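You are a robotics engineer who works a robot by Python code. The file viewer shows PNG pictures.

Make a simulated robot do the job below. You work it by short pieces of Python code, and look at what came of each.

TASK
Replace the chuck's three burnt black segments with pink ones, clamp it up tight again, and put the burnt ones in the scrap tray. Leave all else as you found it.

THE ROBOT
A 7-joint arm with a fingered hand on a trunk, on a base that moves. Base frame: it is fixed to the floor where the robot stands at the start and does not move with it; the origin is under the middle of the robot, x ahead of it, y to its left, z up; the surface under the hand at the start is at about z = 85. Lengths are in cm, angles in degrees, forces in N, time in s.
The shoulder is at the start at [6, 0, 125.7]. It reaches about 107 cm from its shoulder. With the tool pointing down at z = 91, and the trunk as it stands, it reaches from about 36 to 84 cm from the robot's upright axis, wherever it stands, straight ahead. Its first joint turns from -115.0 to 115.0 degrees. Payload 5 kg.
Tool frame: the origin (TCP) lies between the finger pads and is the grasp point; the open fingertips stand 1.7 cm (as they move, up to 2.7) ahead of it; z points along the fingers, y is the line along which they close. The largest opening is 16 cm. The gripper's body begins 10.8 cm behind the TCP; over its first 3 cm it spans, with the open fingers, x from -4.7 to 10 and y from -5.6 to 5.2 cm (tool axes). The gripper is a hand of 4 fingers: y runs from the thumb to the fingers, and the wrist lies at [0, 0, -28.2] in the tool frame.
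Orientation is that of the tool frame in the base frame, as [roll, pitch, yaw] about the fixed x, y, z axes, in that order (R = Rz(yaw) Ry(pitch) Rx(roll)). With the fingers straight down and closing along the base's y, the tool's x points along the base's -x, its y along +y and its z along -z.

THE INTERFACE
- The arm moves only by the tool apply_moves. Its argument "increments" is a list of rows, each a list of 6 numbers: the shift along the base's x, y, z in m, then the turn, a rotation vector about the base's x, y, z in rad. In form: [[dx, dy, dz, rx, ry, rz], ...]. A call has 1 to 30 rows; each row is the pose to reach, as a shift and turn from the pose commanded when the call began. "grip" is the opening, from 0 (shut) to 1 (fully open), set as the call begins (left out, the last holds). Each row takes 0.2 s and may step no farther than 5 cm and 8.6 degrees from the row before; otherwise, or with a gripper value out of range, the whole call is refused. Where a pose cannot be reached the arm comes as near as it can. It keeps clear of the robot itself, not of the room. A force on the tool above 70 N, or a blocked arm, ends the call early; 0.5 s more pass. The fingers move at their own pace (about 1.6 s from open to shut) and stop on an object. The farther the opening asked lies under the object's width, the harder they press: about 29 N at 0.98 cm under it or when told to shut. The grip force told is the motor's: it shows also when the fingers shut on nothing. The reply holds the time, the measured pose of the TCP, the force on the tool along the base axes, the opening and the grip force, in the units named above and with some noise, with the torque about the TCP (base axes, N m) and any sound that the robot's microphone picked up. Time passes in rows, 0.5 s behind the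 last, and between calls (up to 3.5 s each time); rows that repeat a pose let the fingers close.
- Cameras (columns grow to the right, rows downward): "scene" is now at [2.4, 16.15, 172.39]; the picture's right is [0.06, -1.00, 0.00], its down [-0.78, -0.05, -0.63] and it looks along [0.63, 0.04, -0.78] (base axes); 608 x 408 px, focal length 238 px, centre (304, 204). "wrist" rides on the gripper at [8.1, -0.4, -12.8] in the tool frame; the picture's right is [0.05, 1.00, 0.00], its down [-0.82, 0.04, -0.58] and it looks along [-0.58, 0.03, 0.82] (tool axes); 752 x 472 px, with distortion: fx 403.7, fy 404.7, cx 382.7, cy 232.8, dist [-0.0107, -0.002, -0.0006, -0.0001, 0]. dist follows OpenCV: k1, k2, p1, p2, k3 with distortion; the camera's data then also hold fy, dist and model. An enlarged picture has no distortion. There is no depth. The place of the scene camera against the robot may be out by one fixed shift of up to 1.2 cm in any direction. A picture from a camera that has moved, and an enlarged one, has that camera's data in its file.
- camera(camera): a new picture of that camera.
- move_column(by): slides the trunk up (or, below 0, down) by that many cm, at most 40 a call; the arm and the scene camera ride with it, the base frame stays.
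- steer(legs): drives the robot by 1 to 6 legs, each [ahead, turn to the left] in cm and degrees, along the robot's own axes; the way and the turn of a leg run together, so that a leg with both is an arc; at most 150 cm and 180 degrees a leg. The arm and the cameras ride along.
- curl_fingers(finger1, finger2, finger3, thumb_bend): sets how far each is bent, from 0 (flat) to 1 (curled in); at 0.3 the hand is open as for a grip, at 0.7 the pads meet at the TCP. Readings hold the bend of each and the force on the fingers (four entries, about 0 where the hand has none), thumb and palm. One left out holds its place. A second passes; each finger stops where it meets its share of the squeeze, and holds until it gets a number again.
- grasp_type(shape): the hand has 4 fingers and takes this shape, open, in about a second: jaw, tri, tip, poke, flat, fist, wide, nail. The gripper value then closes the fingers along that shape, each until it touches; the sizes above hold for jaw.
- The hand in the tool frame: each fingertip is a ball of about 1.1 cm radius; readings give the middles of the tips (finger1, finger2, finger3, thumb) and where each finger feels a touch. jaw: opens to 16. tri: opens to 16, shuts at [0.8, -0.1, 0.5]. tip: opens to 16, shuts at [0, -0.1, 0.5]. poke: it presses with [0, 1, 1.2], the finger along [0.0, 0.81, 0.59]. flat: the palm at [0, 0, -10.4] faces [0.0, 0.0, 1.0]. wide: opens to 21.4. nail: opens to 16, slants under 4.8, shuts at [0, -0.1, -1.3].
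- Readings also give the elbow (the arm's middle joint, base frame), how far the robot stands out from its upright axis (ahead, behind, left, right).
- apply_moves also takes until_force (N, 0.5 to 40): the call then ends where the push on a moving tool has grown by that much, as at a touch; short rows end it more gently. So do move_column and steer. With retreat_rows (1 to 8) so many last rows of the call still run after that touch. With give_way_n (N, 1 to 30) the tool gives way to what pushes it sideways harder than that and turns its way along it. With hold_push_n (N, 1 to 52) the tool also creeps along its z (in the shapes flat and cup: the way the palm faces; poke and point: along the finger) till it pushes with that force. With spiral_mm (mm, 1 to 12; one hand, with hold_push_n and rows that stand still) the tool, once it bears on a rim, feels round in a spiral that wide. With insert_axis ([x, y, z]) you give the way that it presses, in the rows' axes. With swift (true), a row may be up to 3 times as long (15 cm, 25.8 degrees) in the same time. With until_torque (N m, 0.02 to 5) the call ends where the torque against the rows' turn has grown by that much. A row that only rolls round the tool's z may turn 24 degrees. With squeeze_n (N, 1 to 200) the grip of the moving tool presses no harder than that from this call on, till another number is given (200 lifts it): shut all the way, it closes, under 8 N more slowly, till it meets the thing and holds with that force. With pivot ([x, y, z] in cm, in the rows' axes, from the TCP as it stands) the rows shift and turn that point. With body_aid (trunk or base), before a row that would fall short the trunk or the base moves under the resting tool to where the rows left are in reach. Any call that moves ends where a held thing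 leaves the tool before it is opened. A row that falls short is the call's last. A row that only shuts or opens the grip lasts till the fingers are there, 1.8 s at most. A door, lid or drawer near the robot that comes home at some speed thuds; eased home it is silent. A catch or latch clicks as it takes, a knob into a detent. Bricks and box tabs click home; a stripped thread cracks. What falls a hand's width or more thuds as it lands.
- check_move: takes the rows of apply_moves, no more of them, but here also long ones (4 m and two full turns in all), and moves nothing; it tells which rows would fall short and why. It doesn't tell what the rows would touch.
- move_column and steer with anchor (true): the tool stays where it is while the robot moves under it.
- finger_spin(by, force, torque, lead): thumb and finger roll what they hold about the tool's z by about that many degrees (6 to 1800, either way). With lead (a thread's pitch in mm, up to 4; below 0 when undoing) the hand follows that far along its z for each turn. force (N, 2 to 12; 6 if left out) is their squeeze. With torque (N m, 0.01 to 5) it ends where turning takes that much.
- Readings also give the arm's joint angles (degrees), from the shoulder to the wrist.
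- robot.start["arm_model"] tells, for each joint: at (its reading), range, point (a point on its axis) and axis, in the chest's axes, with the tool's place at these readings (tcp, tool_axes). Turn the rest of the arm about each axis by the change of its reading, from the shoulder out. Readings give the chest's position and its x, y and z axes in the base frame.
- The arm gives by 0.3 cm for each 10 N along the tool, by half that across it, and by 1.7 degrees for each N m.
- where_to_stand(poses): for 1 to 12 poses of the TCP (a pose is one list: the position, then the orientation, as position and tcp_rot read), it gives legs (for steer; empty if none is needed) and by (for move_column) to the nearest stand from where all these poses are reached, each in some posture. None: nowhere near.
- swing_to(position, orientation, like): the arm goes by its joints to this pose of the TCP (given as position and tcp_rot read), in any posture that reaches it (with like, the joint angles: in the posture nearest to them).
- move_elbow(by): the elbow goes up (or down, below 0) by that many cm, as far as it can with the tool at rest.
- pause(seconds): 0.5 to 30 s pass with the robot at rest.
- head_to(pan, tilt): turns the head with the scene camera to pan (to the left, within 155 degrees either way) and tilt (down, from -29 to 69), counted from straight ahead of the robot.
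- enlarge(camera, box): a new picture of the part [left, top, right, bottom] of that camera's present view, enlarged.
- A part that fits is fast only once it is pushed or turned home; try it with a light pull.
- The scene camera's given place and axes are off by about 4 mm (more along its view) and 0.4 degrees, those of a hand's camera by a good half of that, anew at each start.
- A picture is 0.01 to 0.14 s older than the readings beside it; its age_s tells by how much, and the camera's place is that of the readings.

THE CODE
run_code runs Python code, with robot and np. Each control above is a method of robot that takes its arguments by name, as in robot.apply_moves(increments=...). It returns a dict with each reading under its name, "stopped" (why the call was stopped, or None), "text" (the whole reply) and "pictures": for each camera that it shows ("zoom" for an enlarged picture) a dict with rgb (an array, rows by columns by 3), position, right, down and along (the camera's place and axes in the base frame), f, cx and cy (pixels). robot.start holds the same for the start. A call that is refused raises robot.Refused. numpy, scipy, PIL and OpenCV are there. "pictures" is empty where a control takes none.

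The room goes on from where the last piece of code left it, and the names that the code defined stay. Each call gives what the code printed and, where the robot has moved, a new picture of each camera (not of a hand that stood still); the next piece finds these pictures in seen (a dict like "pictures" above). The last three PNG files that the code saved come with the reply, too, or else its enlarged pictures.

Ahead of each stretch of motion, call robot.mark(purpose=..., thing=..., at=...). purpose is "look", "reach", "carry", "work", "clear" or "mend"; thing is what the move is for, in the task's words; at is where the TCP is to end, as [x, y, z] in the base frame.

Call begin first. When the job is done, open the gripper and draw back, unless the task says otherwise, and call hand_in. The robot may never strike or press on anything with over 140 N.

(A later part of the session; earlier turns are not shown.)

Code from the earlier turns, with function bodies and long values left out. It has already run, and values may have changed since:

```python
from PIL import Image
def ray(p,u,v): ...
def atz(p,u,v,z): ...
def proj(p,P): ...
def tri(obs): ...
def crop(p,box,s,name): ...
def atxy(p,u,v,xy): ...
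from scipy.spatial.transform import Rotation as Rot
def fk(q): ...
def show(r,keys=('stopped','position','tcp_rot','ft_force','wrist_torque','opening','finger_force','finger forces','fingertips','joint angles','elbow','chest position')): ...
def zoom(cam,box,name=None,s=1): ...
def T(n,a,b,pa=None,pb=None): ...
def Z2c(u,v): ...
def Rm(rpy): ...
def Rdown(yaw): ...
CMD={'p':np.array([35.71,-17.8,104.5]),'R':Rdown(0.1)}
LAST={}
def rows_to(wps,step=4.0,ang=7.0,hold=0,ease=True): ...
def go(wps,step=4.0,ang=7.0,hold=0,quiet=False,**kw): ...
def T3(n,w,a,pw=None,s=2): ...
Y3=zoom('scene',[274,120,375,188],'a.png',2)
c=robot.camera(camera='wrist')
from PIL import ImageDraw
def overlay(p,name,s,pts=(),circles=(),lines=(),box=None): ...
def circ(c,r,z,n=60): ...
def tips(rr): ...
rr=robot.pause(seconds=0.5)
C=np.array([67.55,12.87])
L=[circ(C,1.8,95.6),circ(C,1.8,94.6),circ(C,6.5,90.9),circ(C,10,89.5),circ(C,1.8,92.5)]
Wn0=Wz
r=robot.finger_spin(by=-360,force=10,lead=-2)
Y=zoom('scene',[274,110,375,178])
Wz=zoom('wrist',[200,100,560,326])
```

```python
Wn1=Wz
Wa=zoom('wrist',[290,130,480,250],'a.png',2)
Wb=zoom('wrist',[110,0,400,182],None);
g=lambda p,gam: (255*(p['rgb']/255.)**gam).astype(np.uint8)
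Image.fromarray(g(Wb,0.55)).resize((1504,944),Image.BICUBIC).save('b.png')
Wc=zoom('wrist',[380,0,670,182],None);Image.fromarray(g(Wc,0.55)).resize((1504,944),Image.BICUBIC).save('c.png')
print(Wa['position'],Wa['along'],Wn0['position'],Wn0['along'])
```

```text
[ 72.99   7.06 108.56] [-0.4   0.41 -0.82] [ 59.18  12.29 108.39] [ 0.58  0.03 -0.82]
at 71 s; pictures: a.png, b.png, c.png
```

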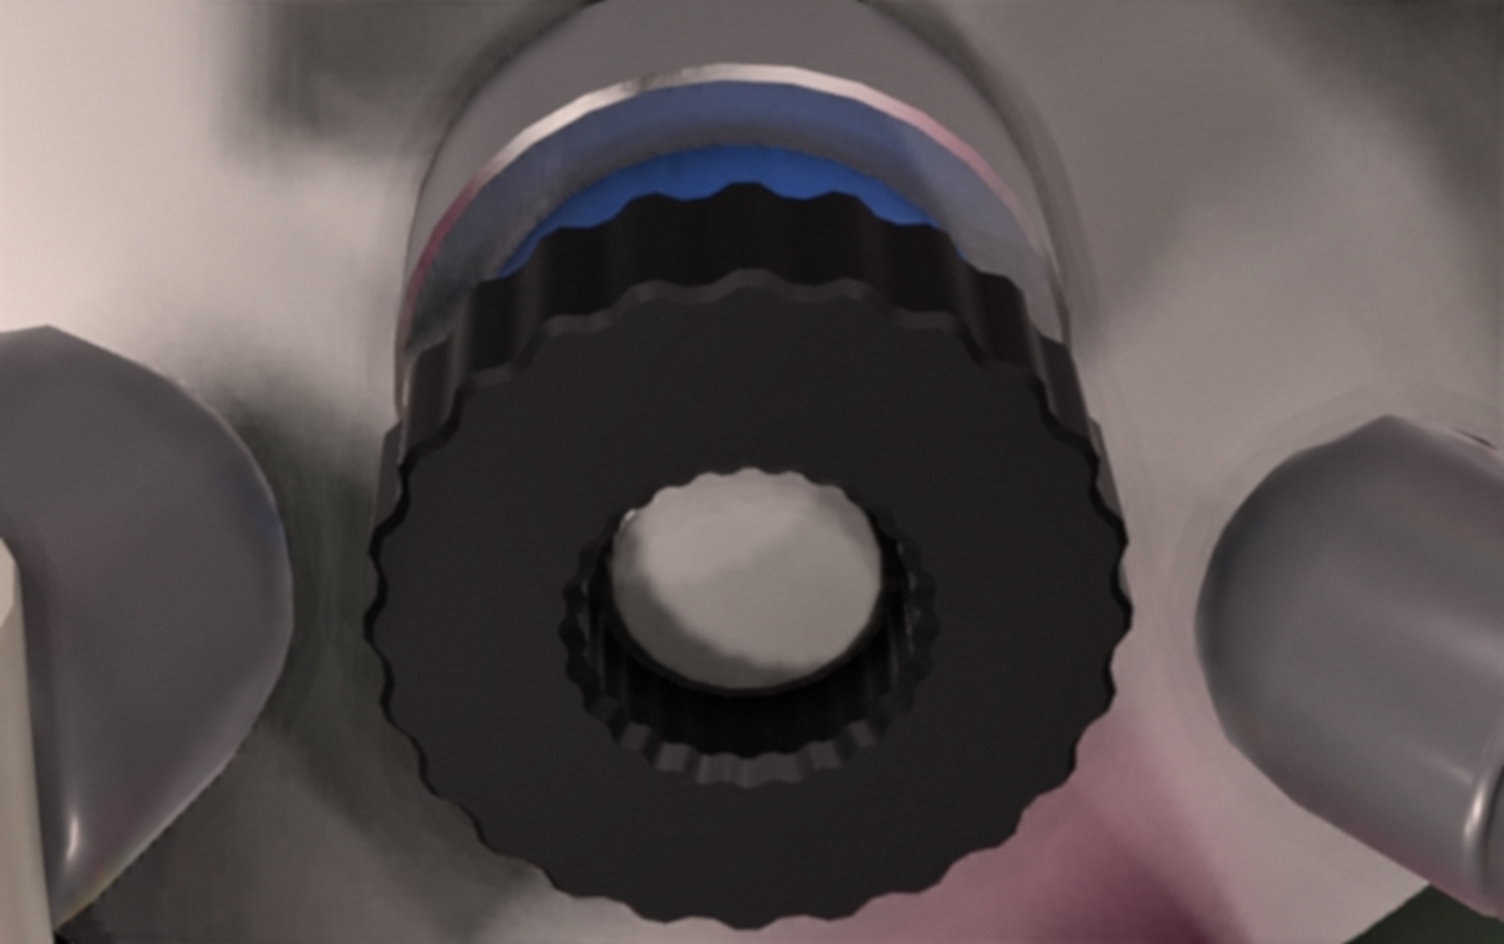

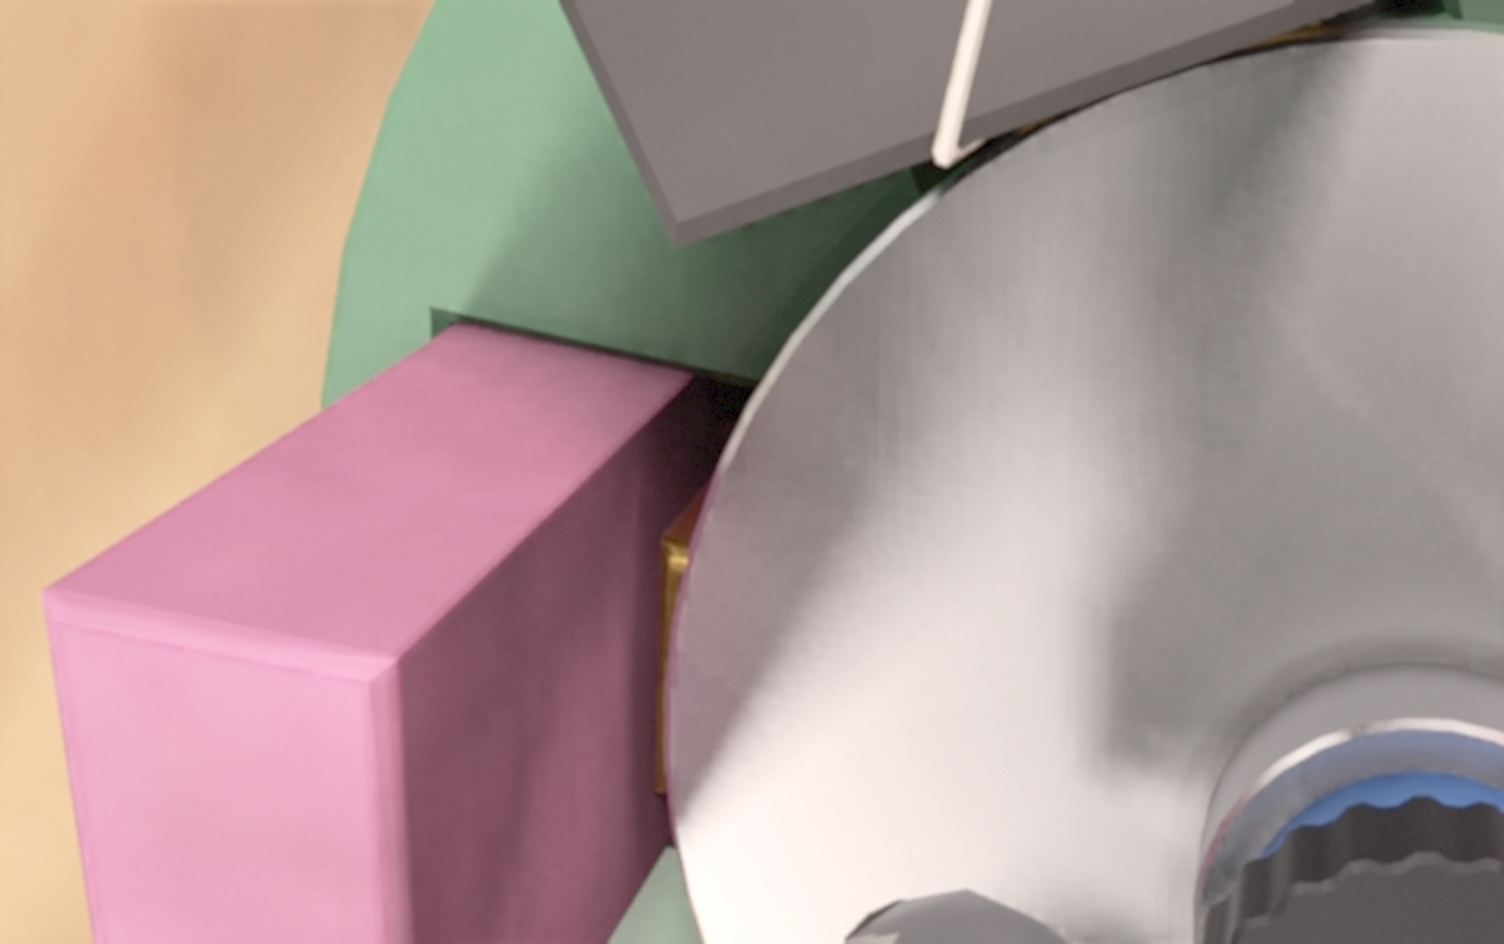

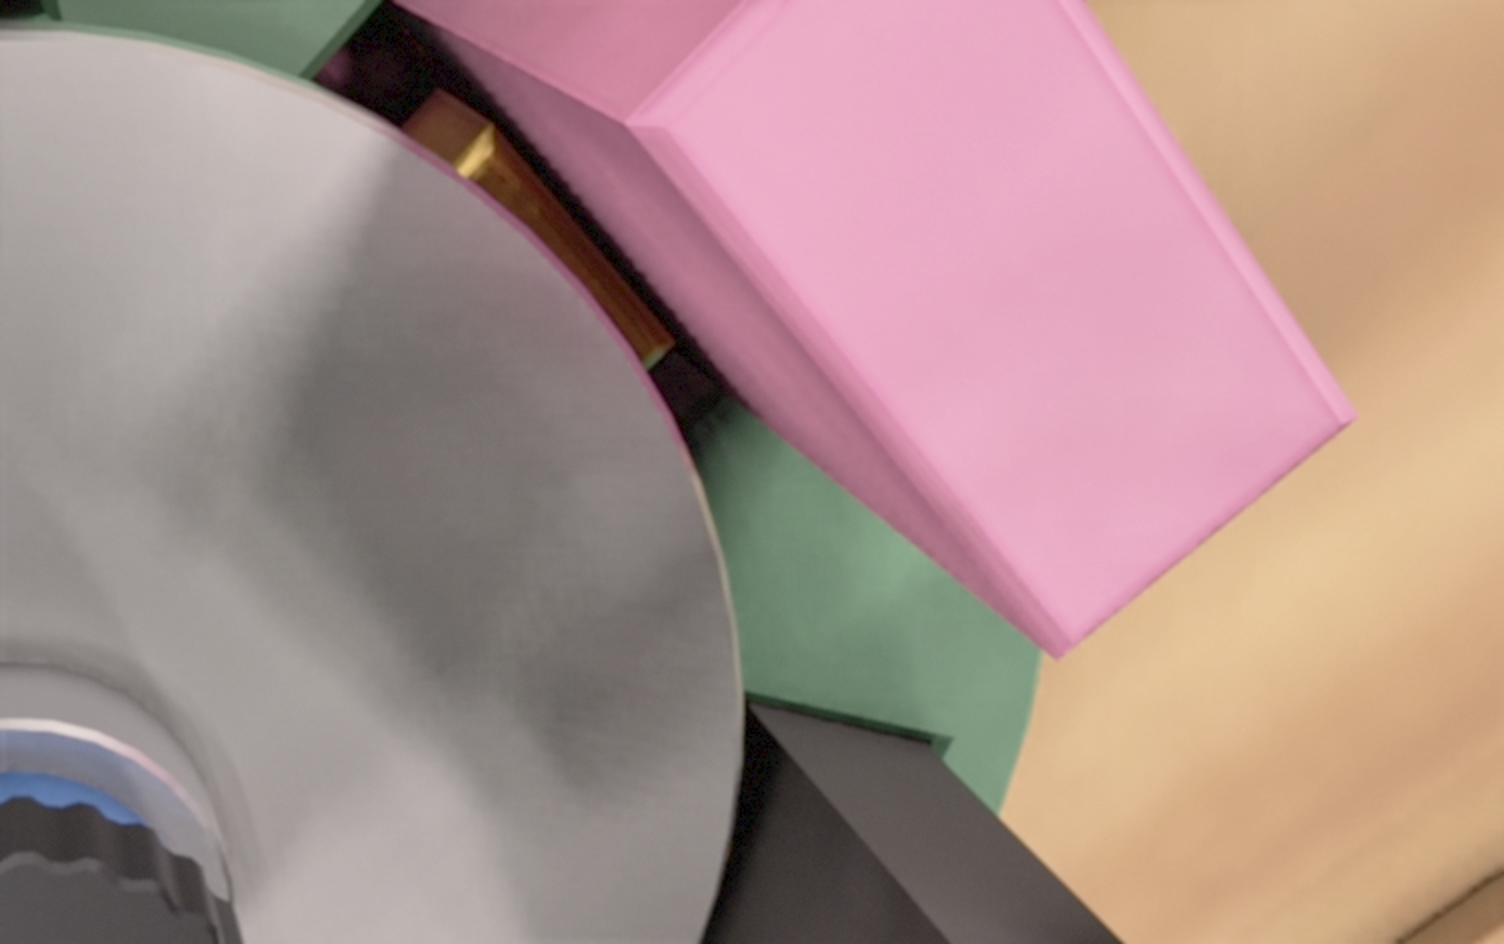

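```python
import os
print(sorted(os.listdir('.')))
A=g(Wn0,0.6);B=g(Wn1,0.6)
im=np.concatenate([A[40:340,270:500],B[40:340,270:500]],1)
Image.fromarray(im).resize((460*3,900),Image.BICUBIC).save('a.png')
print(Wn0['f'],Wn0['cx'],Wn0['cy'],Wn0['right'],Wn0['down'],Wn1['right'],Wn1['down'])
```

```text
['.link', '.mark', '.new', '.shown', 'a.png', 'b.png', 'c.png', 'now.json', 'pics', 'printed.txt']
840.7 381.6 276.9 [-0.05  1.    0.  ] [0.82 0.04 0.58] [-0.75 -0.66  0.03] [-0.53  0.63  0.57]
at 71 s; pictures: a.png
```

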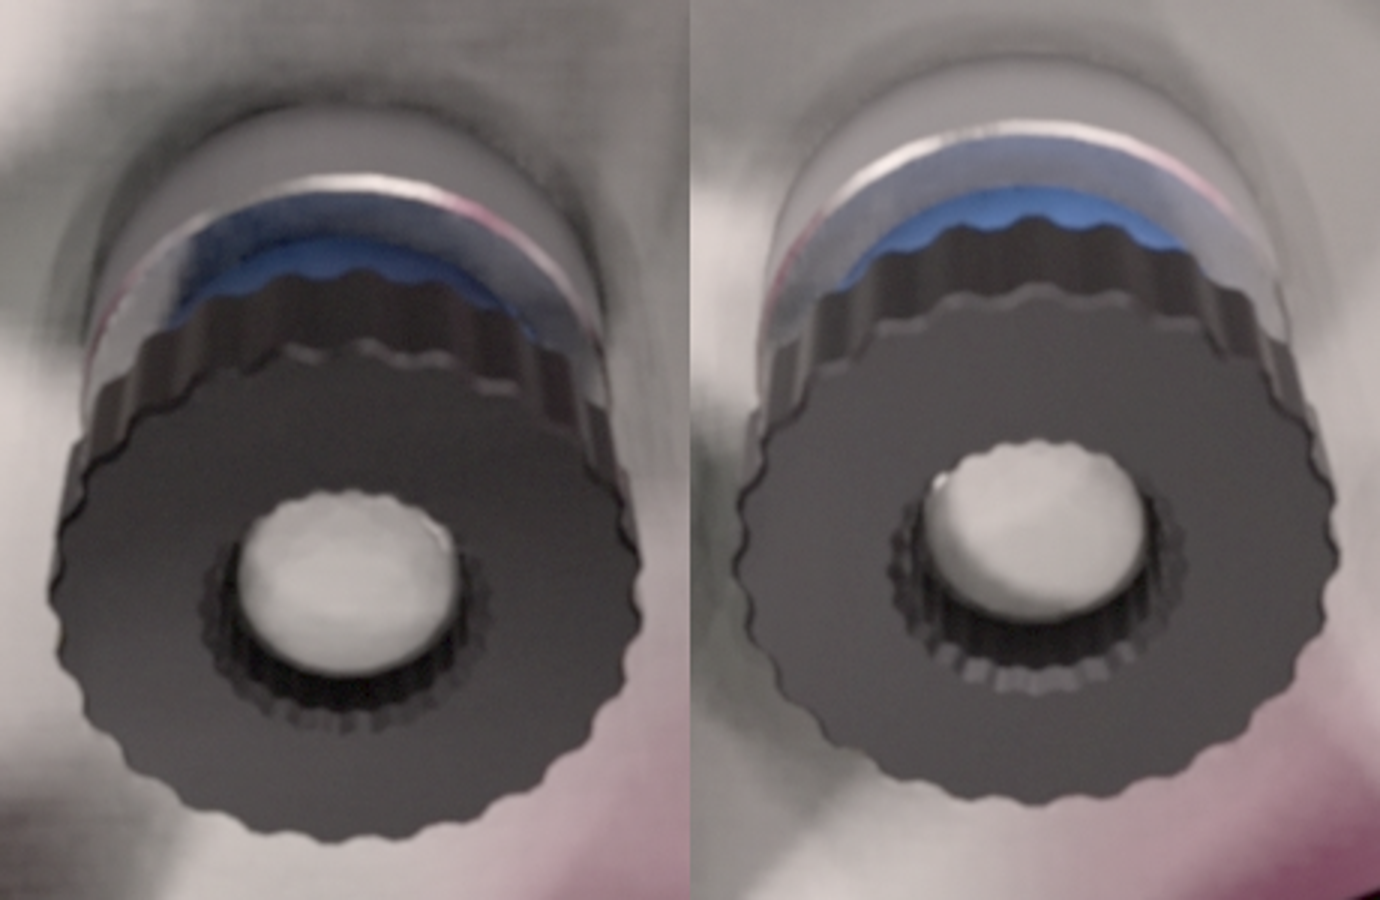

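```python
r=robot.pause(seconds=0.5);print(r['text'])
Wn2=zoom('wrist',[200,100,560,326]);print(Wn2['position'],Wn2['along'])
overlay(Wn2,'b.png',2,circles=[(t,1.1) for t in tips(r)],lines=[circ(C,1.8,95.7)])
```

```text
clock: 71.4
position: [67.59, 12.74, 95.66]
tcp_rot: [178.1, -0.5, -51.8]
ft_force: [-0.1, -0.1, -1.0]
mean force: [-0.25, -0.23, 0.29]
wrist_torque: [0.01, 0.01, 0.01]
opening: 4.68
finger_force: 0.1
shape: tip
bend: [0.02, 0.58, 0.02, 0.58]
finger forces: [0.0, 0.1, 0.0, 0.0, 0.0, 0.0]
fingertips: [[2.93, 12.47, -1.53], [0.02, 3.4, 0.51], [-2.96, 12.58, -1.49], [-0.02, -3.63, 0.32]]
joint angles: [-32.8, 36.5, -34.5, 69.5, -11.0, 97.1, 112.8]
elbow: [28.66, 11.91, 127.26]
trunk travel left (down, up): [-58.9, 40.1]
robot x, y, heading: [0.41, 0.02, 0.0]
stands out: [75.6, 30.2, 34.5, 34.5]
chest position: [0.08, -0.06, 98.09]
chest axes: [[1.0, 0.0, -0.0001], [0.0, 1.0, -0.0001], [0.0001, 0.0001, 1.0]]
head pan, tilt: [3.4, 51.2]
[ 72.99   7.07 108.56] [-0.4   0.41 -0.82]
at 71 s; pictures: scene, wrist, b.png
```

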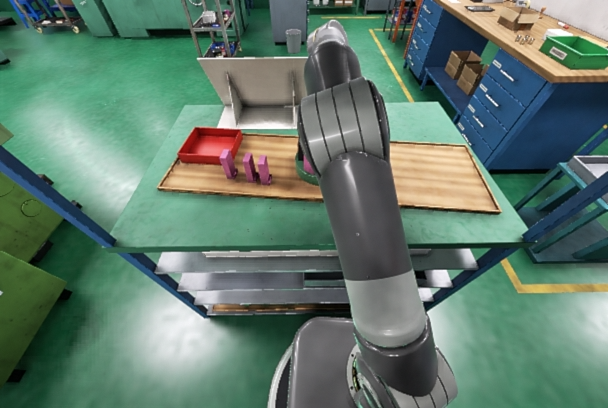

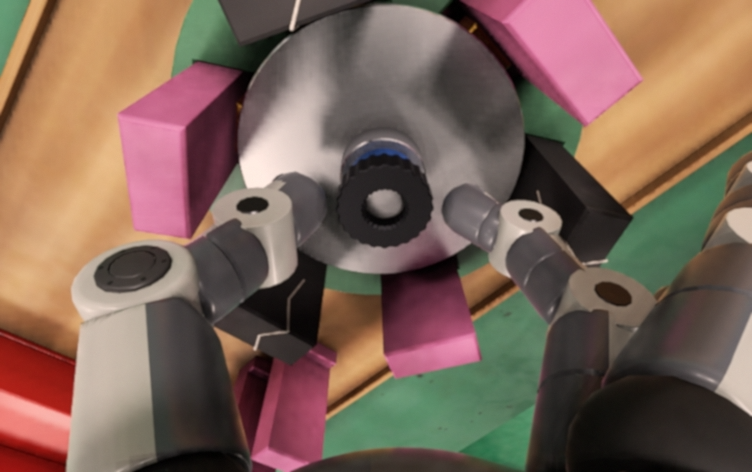

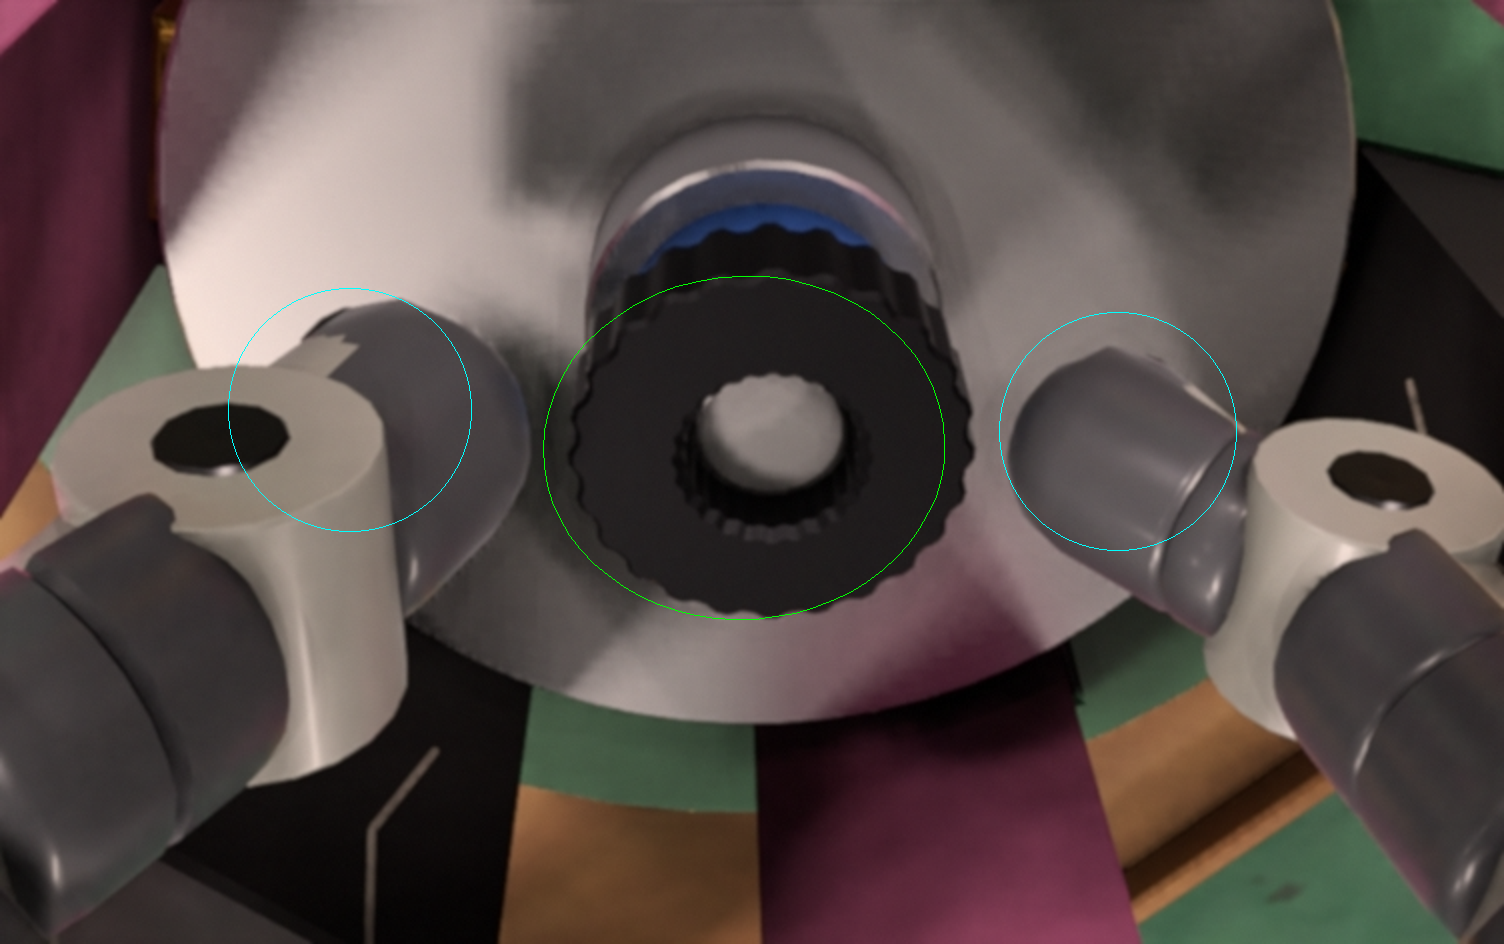

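```python
R=Rm(r['tcp_rot']);p=np.array(r['position'])
print(R.inv().apply(Wn2['position']-p),R.inv().apply(Wn2['along']),R.inv().apply(Wn2['right']),R.inv().apply(Wn2['down']))
R0=Rm([-179.9,0,180]);p0=np.array([67.4,12.52,95.6])
print(R0.inv().apply(Wn0['position']-p0),R0.inv().apply(Wn0['along']),R0.inv().apply(Wn0['right']),R0.inv().apply(Wn0['down']))
for q,cp in [(r['joint angles'],r['chest position']),([-4.9, 31.9, 10.6, 71.6, -33.1, 91.9, -102.2],[0.07,-0.06,98.1])]:
    pts,t,Rr=fk(q);print(t+cp,Rot.from_matrix(Rr).as_euler('xyz',degrees=True))
print(os.listdir('pics'))
```

```text
[  7.91  -0.31 -12.85] [-0.58  0.03  0.82] [0.05 1.   0.  ] [-0.81  0.04 -0.58]
[  8.22  -0.25 -12.79] [-0.58  0.03  0.82] [ 0.05  1.   -0.  ] [-0.82  0.04 -0.58]
[67.6  12.69 95.77] [178.17  -0.44 -51.89]
[67.59 12.59 95.72] [-179.98    0.03 -179.91]
['001_scene.png', '007_zoom.json', '034_wrist.json', '004_zoom.png', '040_wrist.png', '013_zoom.json', '033_zoom.png', '022_zoom.json', '008_zoom.png', '000_scene.png', '003_zoom.json', '017_scene.json', '005_zoom.png', '010_scene.png', '036_zoom.json', '034_wrist.png', '030_scene.json', '022_zoom.png', '010_wrist.png', '021_scene.png', '002_zoom.json', '021_wrist.json', '000_wrist.json', '000_scene.json', '001_wrist.json', '021_scene.json', '007_zoom.png', '026_scene.png', '039_zoom.json', '034_scene.png', '040_wrist.json', '001_wrist.png', '014_zoom.json', '029_zoom.png', '008_zoom.json', '017_wrist.json', '036_zoom.png', '037_zoom.png', '026_scene.json', '025_zoom.json', '033_zoom.json', '014_zoom.png', '000_wrist.png', '035_zoom.png', '017_scene.png', '019_wrist.png', '020_zoom.png', '040_scene.json', '035_zoom.json', '023_wrist.json', '032_zoom.json', '037_zoom.json', '023_wrist.png', '012_wrist.json', '030_scene.png', '030_wrist.json',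 '012_wrist.png', '026_wrist.json', '032_zoom.png', '029_zoom.json', '026_wrist.png', '020_zoom.json', '021_wrist.png', '019_wrist.json', '006_zoom.json', '039_zoom.png', '006_zoom.png', '017_wrist.png', '004_zoom.json', '010_scene.json', '012_scene.png', '030_wrist.png', '013_zoom.png', '040_scene.png', '025_zoom.png', '003_zoom.png', '028_zoom.png', '034_scene.json', '002_zoom.png', '028_zoom.json', '010_wrist.json', '005_zoom.json', '001_scene.json', '012_scene.json']
at 71 s; pictures: none, as the robot has not moved
```

```python
def sync(r):
    CMD['p']=np.array(r['position'],float);CMD['R']=Rm(r['tcp_rot'])
sync(r)
robot.mark(purpose='work',thing="chuck's clamp nut",at=[67.7,12.6,95.8])
tgt=CMD['p']+0.2*Rm(r['tcp_rot']).apply([1,0,0])*[1,1,0]+np.array([0.06,0.05,0.1])
r=go([(tgt,Rdown(128.2))],hold=1)
r=go([(tgt,None)],grip=0,squeeze_n=15,hold=1);print(r['text'])
```

```text
stopped None
position [67.63, 12.74, 95.68]
tcp_rot [179.9, -0.1, -51.9]
ft_force [-0.4, -0.1, 0.8]
wrist_torque [0.03, 0.0, -0.01]
opening 4.68
finger_force 0.0
finger forces [0.0, 0.0, 0.0, 0.0, 0.0, 0.0]
fingertips [[2.93, 12.47, -1.53], [0.02, 3.4, 0.51], [-2.96, 12.58, -1.49], [-0.02, -3.63, 0.32]]
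joint angles [-32.5, 35.5, -34.3, 71.0, -9.2, 94.7, 113.0]
elbow [28.24, 11.46, 127.77]
chest position [0.08, -0.04, 98.09]
stopped None
position [67.61, 12.67, 95.65]
tcp_rot [179.9, -0.1, -52.0]
ft_force [-2.5, -0.6, -0.1]
wrist_torque [-0.02, 0.04, -0.04]
opening 3.28
finger_force 14.5
finger forces [0.1, 14.5, 0.0, 0.0, 12.9, 0.0]
fingertips [[3.0, 10.58, -0.11], [0.0, 2.74, 0.6], [-2.97, 10.6, -0.17], [0.06, -2.82, 0.39]]
joint angles [-32.6, 35.5, -34.3, 71.0, -9.2, 94.8, 113.0]
elbow [28.24, 11.46, 127.77]
chest position [0.07, -0.06, 98.09]
clock: 73.8
position: [67.61, 12.67, 95.65]
tcp_rot: [179.9, -0.1, -52.0]
ft_force: [-2.5, -0.6, -0.1]
mean force: [-0.62, -0.5, 0.23]
wrist_torque: [-0.02, 0.04, -0.04]
opening: 3.28
finger_force: 14.5
shape: tip
bend: [0.18, 0.62, 0.18, 0.62]
finger forces: [0.1, 14.5, 0.0, 0.0, 12.9, 0.0]
fingertips: [[3.0, 10.58, -0.11], [0.0, 2.74, 0.6], [-2.97, 10.6, -0.17], [0.06, -2.82, 0.39]]
touch: [-, [0.1, 1.9, 0.61], -, [-0.01, -1.91, 0.33]]
joint angles: [-32.6, 35.5, -34.3, 71.0, -9.2, 94.8, 113.0]
elbow: [28.24, 11.46, 127.77]
joints allow a turn about the tool's z of: [130.0, -310.0]
trunk travel left (down, up): [-58.9, 40.1]
robot x, y, heading: [0.41, 0.02, 0.0]
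stands out: [75.5, 30.2, 34.5, 34.5]
chest position: [0.07, -0.06, 98.09]
chest axes: [[1.0, 0.0, 0.0], [0.0, 1.0, -0.0001], [0.0, 0.0001, 1.0]]
head pan, tilt: [3.4, 51.2]
at 74 s; pictures: scene, wrist
```

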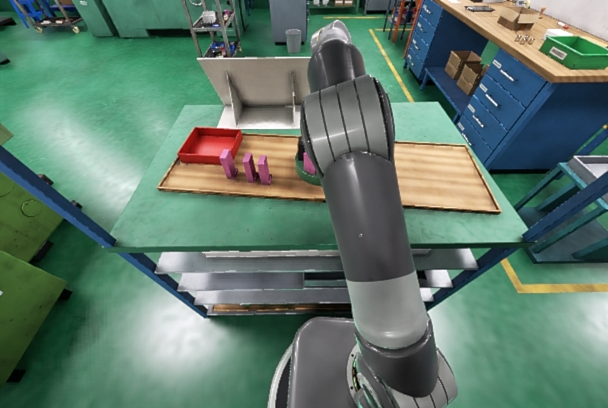

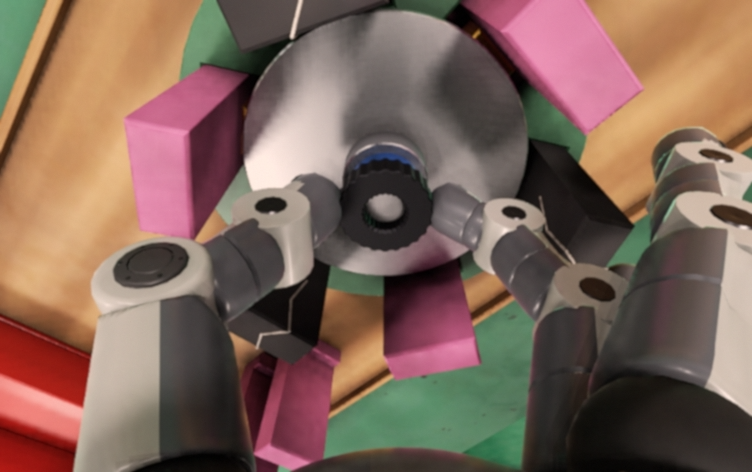

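```python
r=robot.curl_fingers(finger1=0,finger3=0);print(r['text'])
```

```text
clock: 74.8
position: [67.61, 12.67, 95.65]
tcp_rot: [179.9, -0.1, -52.0]
ft_force: [-2.3, -1.0, -0.5]
mean force: [-1.6, -0.98, -0.01]
wrist_torque: [-0.01, 0.02, -0.02]
opening: 12.9
finger_force: 14.0
shape: fingers
bend: [0.12, 0.62, 0.03, 0.62]
finger forces: [0.0, 14.6, 0.0, 0.0, 13.0, 0.0]
fingertips: [[3.02, 11.18, -0.46], [0.0, 2.74, 0.6], [-2.97, 12.3, -1.33], [0.06, -2.82, 0.39]]
touch: [-, [0.08, 1.9, 0.6], -, [-0.05, -1.93, 0.32]]
joint angles: [-32.6, 35.5, -34.3, 71.0, -9.2, 94.8, 113.0]
elbow: [28.24, 11.46, 127.77]
trunk travel left (down, up): [-58.9, 40.1]
robot x, y, heading: [0.41, 0.02, 0.0]
stands out: [75.5, 30.2, 34.5, 34.5]
chest position: [0.07, -0.06, 98.09]
chest axes: [[1.0, 0.0, 0.0], [0.0, 1.0, -0.0001], [0.0, 0.0001, 1.0]]
head pan, tilt: [3.4, 51.2]
at 75 s; pictures: scene, wrist
```

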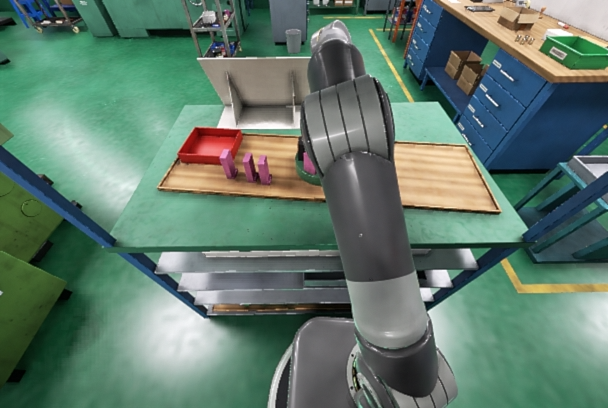

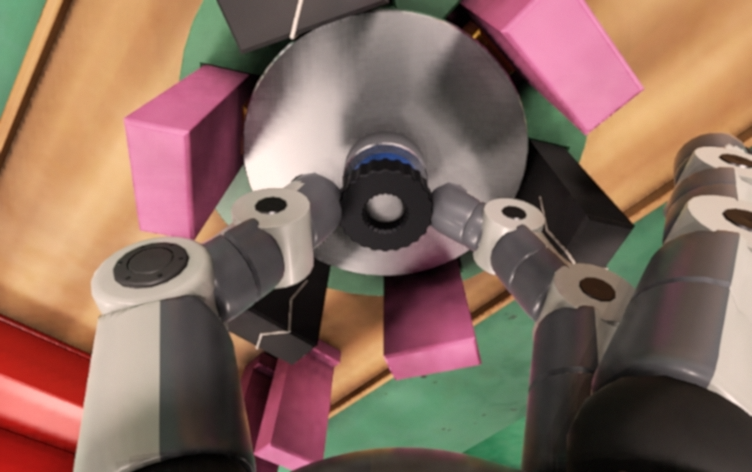

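```python
def roll(deg,per=10,dz=0,hold=0,**kw):
    n=int(np.ceil(abs(deg)/per))
    rows=[[0,0,dz/100*k/n,0,0,float(np.radians(deg)*k/n)] for k in range(1,n+1)]
    rows+=[rows[-1]]*hold
    r=robot.apply_moves(increments=rows,**kw);LAST['r']=r
    if r['stopped']: sync(r)
    else:
        CMD['R']=Rot.from_rotvec([0,0,np.radians(deg)])*CMD['R'];CMD['p']=CMD['p']+[0,0,dz]
    return r
r=roll(60,per=5,until_torque=0.6);print(r['text'])
Wn3=zoom('wrist',[200,100,560,326],'b.png',2)
```

```text
clock: 77.6
position: [67.59, 12.66, 95.7]
tcp_rot: [179.8, 0.2, 8.0]
ft_force: [-1.8, -1.6, -0.1]
wrist_torque: [-0.01, 0.01, -0.07]
opening: 13.0
finger_force: 14.0
shape: fingers
bend: [0.12, 0.62, 0.03, 0.62]
finger forces: [0.0, 14.7, 0.0, 0.0, 12.9, 0.0]
fingertips: [[3.03, 11.33, -0.56], [0.0, 2.74, 0.6], [-2.97, 12.3, -1.33], [0.06, -2.82, 0.39]]
touch: [-, [-0.02, 1.88, 0.61], -, [-0.02, -1.93, 0.38]]
joint angles: [-24.6, 33.2, -20.9, 70.9, -16.6, 93.4, 58.5]
elbow: [28.88, 8.7, 128.14]
joints allow a turn about the tool's z of: [190.0, -250.0]
trunk travel left (down, up): [-58.9, 40.1]
robot x, y, heading: [0.41, 0.02, 0.0]
stands out: [78.3, 30.2, 34.5, 34.5]
chest position: [0.07, -0.07, 98.1]
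chest axes: [[1.0, -0.0001, 0.0], [0.0001, 1.0, 0.0], [0.0, 0.0, 1.0]]
head pan, tilt: [3.4, 51.2]
at 78 s; pictures: scene, wrist, b.png
```

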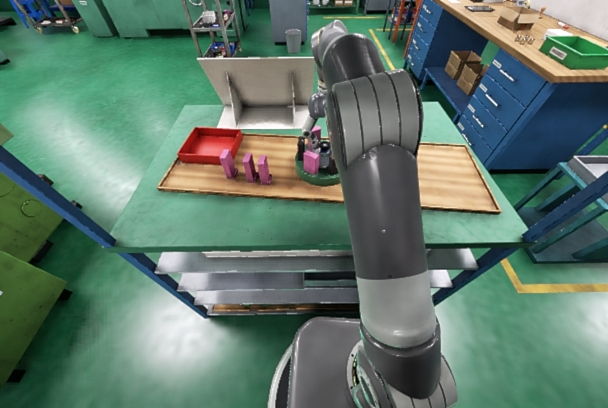

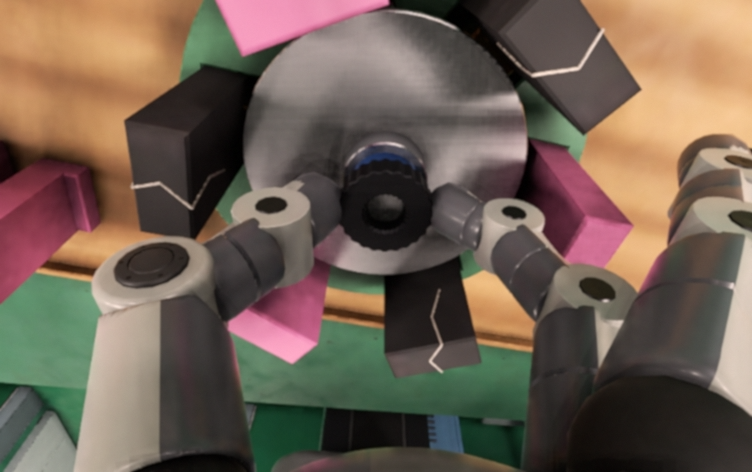

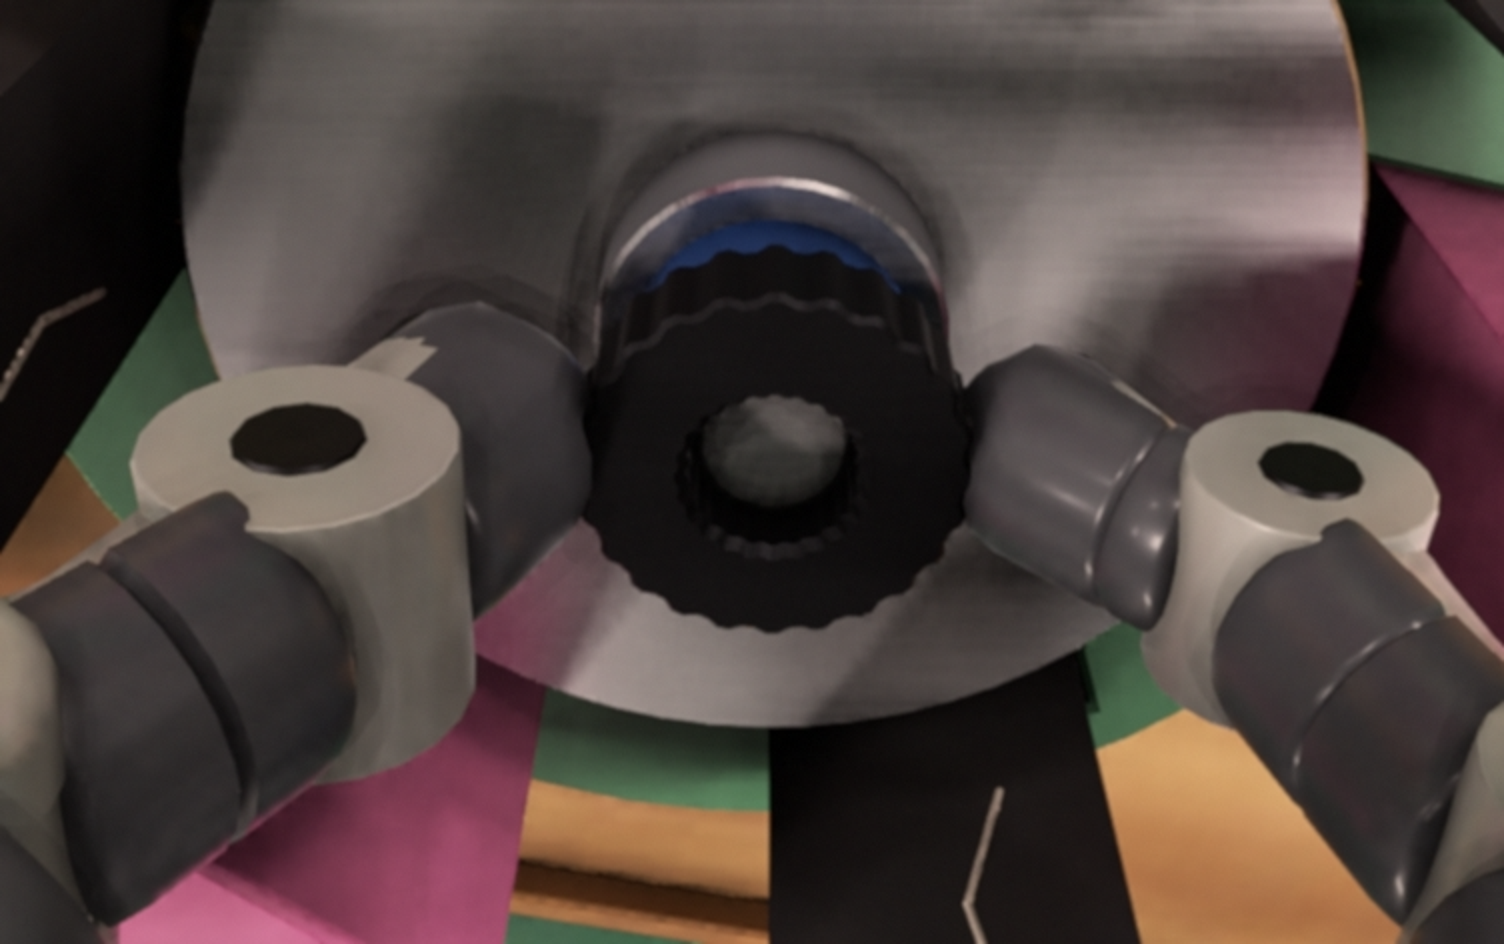

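```python
r=roll(180,per=7.5,dz=0.15,until_torque=0.5);print(r['text'])
Wn4=zoom('wrist',[200,100,560,326],'b.png',2)
Y4=zoom('scene',[274,110,375,178],'a.png',2)
```

```text
clock: 82.8
position: [67.59, 12.65, 95.84]
tcp_rot: [-179.7, 0.2, -171.9]
ft_force: [-0.2, -0.6, 0.3]
wrist_torque: [-0.01, 0.02, -0.03]
opening: 13.07
finger_force: 14.2
shape: fingers
bend: [0.12, 0.62, 0.03, 0.62]
finger forces: [0.1, 13.7, 0.1, 0.0, 14.7, 0.0]
fingertips: [[3.03, 11.33, -0.56], [-0.02, 2.62, 0.62], [-2.97, 12.3, -1.33], [-0.02, -2.92, 0.41]]
touch: [-, [0.08, 1.82, 0.59], -, [-0.03, -1.98, 0.43]]
joint angles: [-3.0, 32.2, 13.9, 71.1, -35.4, 92.5, -109.2]
elbow: [30.15, 1.95, 128.7]
joints allow a turn about the tool's z of: [360.0, -70.0]
trunk travel left (down, up): [-58.9, 40.1]
robot x, y, heading: [0.41, 0.02, 0.0]
stands out: [72.9, 30.2, 34.5, 34.5]
chest position: [0.08, -0.07, 98.1]
chest axes: [[1.0, 0.0001, -0.0001], [-0.0001, 1.0, 0.0001], [0.0001, -0.0001, 1.0]]
head pan, tilt: [3.4, 51.2]
at 83 s; pictures: scene, wrist, b.png, a.png
```

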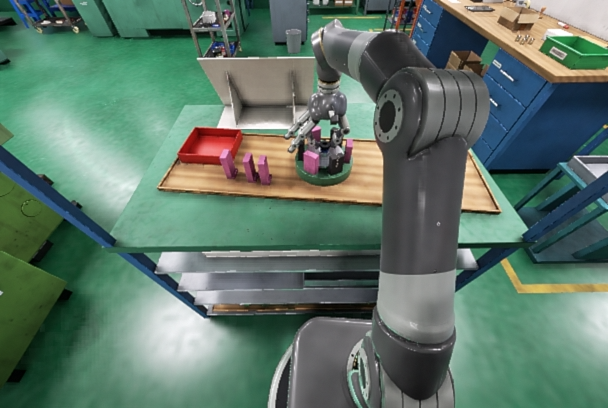

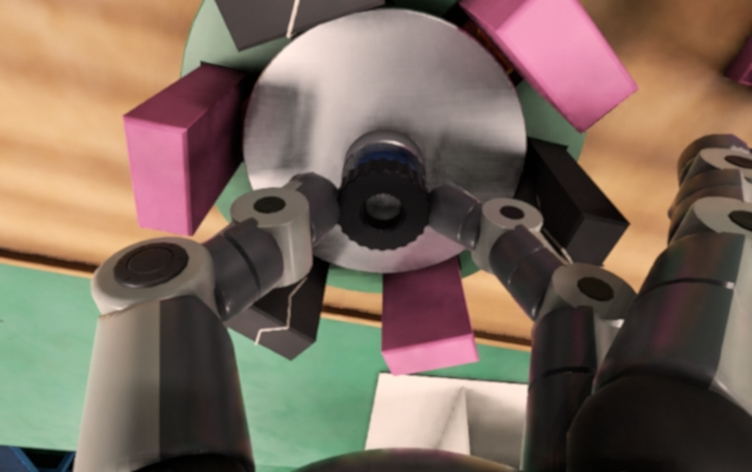

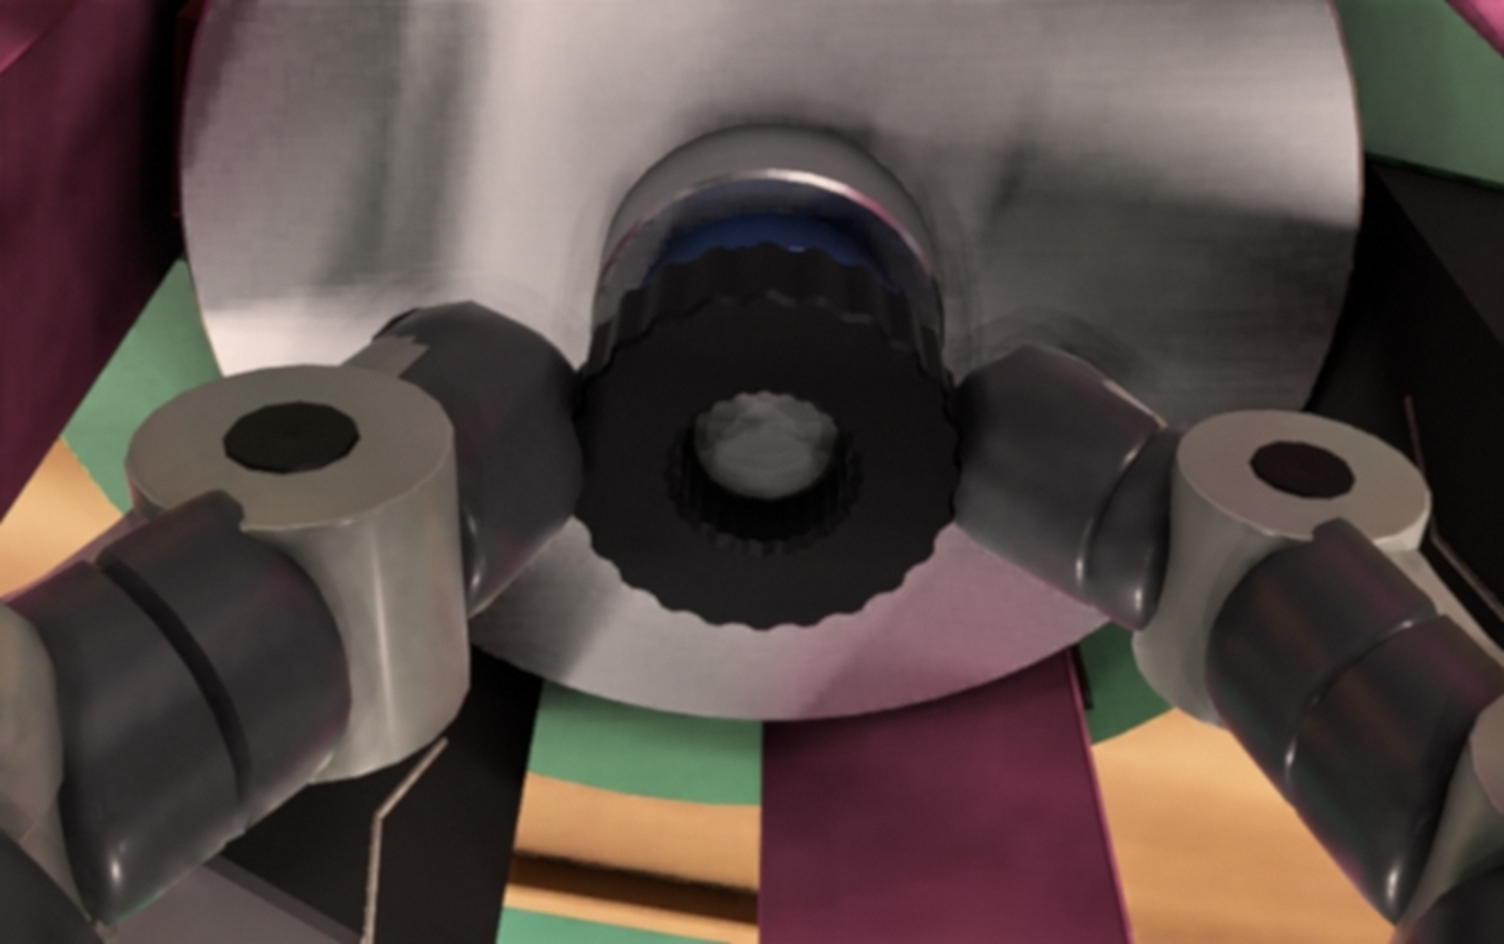

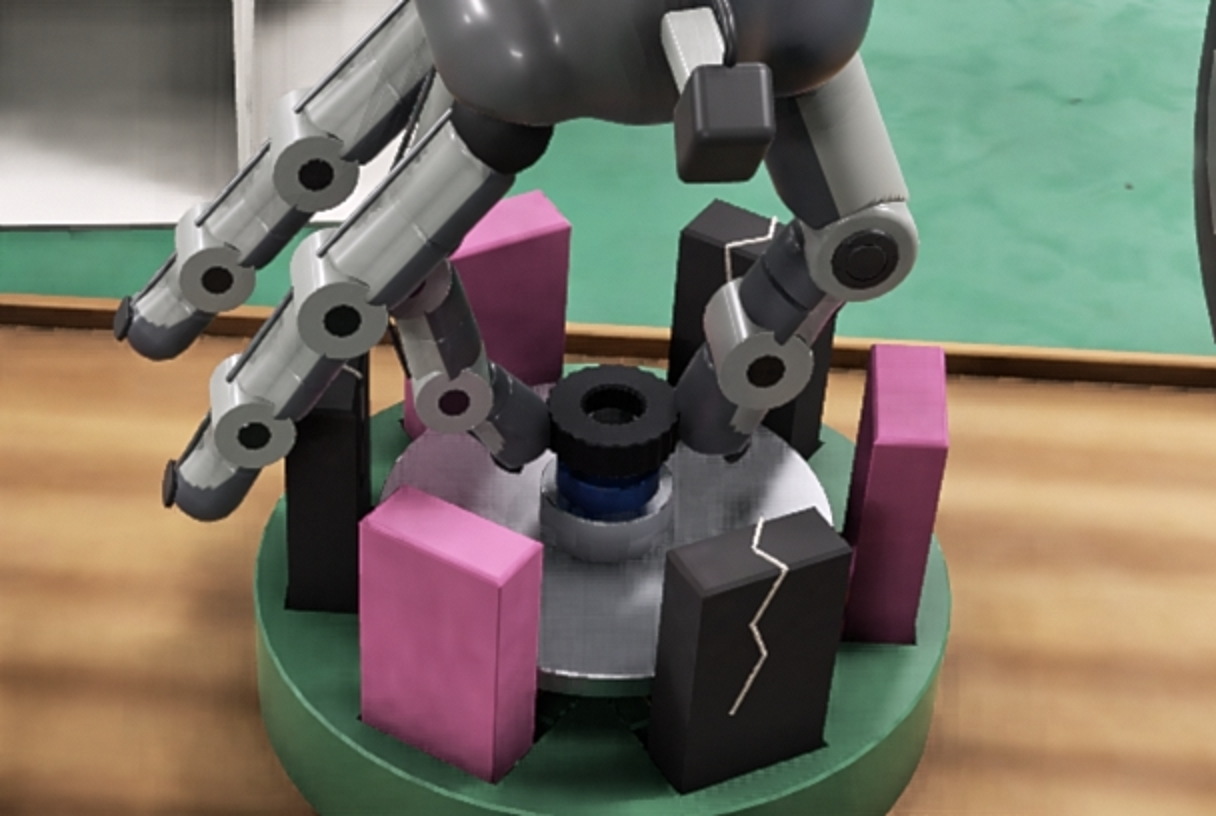

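```python
def roll2(deg,per=18,dz=0,hold=0,**kw):
    try: return roll(deg,per,dz,hold,**kw)
    except robot.Refused as e:
        print('refused',e); return roll(deg,max(8.4,abs(deg)/(30-hold)),dz,hold,**kw)
def setgrip(w,n=1,**kw):
    r=robot.apply_moves(increments=[[0]*6]*n,grip=w/16,**kw);LAST['r']=r;return r
def brief(r): print({k:r.get(k) for k in ('stopped','position','tcp_rot','mean force','ft_force','wrist_torque','opening','finger forces','bend','touch') if k in r}, 'j7',r['joint angles'][6], [l for l in r['text'].split('\n') if 'sound' in l or 'heard' in l])
r=setgrip(4.8);brief(r)
r=roll2(-250,per=20,dz=0.15);brief(r)
r=setgrip(3.1,n=2,squeeze_n=8);brief(r);print(r['fingertips'])
```

```text
{'stopped': None, 'position': [67.6, 12.66, 95.83], 'tcp_rot': [-179.7, 0.0, -172.2], 'mean force': [-0.09, -0.58, 0.2], 'ft_force': [-0.5, 0.0, 0.1], 'wrist_torque': [0.0, 0.0, 0.0], 'opening': 4.68, 'finger forces': [0.0, 0.0, 0.1, 0.1, 0.0, 0.1], 'bend': [0.03, 0.58, 0.02, 0.58]} j7 -109.0 []
{'stopped': None, 'position': [67.73, 12.65, 96.04], 'tcp_rot': [-180.0, 0.2, -62.2], 'ft_force': [0.0, -0.7, 0.2], 'wrist_torque': [0.0, -0.01, 0.0], 'opening': 4.68, 'finger forces': [0.0, 0.0, 0.0, 0.0, 0.0, 0.0], 'bend': [0.03, 0.58, 0.02, 0.58]} j7 122.7 []
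{'stopped': None, 'position': [67.68, 12.65, 96.0], 'tcp_rot': [180.0, 0.1, -61.9], 'mean force': [-0.56, -0.44, -0.1], 'ft_force': [-1.0, -0.8, 0.3], 'wrist_torque': [0.0, 0.04, 0.03], 'opening': 3.51, 'finger forces': [0.0, 6.9, 0.0, 0.0, 5.5, 0.0], 'bend': [0.17, 0.62, 0.2, 0.61], 'touch': [None, [0.01, 1.95, 0.51], None, [0.05, -1.91, 0.28]]} j7 122.4 []
[[2.96, 10.58, -0.15], [-0.01, 2.7, 0.57], [-3.05, 10.29, 0.12], [0.0, -2.93, 0.34]]
at 89 s; pictures: scene, wrist
```

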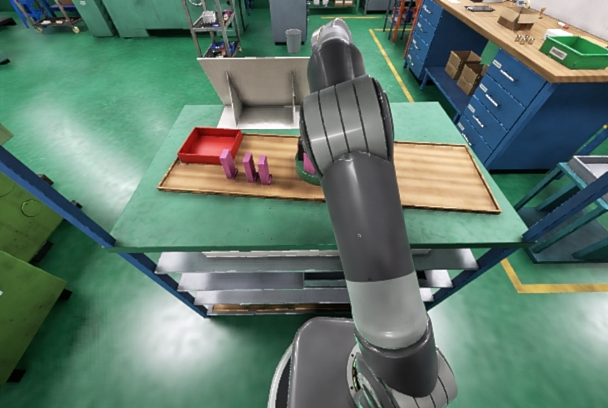

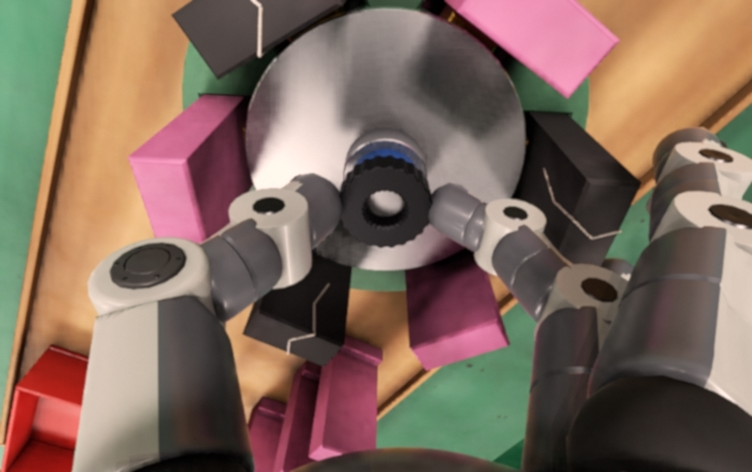

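```python
r=robot.curl_fingers(finger1=0,finger3=0);brief(r);print(r['fingertips'])
assert min(r['fingertips'][0][1],r['fingertips'][2][1])>11
r=roll2(290,per=15,dz=0.2,hold=2,until_torque=0.5);brief(r);print(r['fingertips'])
Wn5=zoom('wrist',[290,120,480,260],'b.png',1.5)
Y5=zoom('scene',[290,125,360,172],'a.png',2)
```

```text
{'stopped': None, 'position': [67.68, 12.65, 96.0], 'tcp_rot': [180.0, 0.1, -61.9], 'mean force': [-1.17, -0.83, 0.25], 'ft_force': [-0.8, -0.8, 0.1], 'wrist_torque': [0.01, 0.02, 0.05], 'opening': 13.26, 'finger forces': [0.0, 6.9, 0.0, 0.0, 5.5, 0.1], 'bend': [0.11, 0.62, 0.14, 0.61], 'touch': [None, [-0.01, 1.83, 0.64], None, [0.07, -1.87, 0.28]]} j7 122.4 []
[[3.03, 11.51, -0.72], [-0.01, 2.7, 0.57], [-3.0, 10.91, -0.25], [0.0, -2.93, 0.34]]
Traceback (most recent call last):
  File "code23", line 2, in <module>
    assert min(r['fingertips'][0][1],r['fingertips'][2][1])>11
           ^^^^^^^^^^^^^^^^^^^^^^^^^^^^^^^^^^^^^^^^^^^^^^^^^^^
AssertionError
at 90 s; pictures: scene, wrist
```

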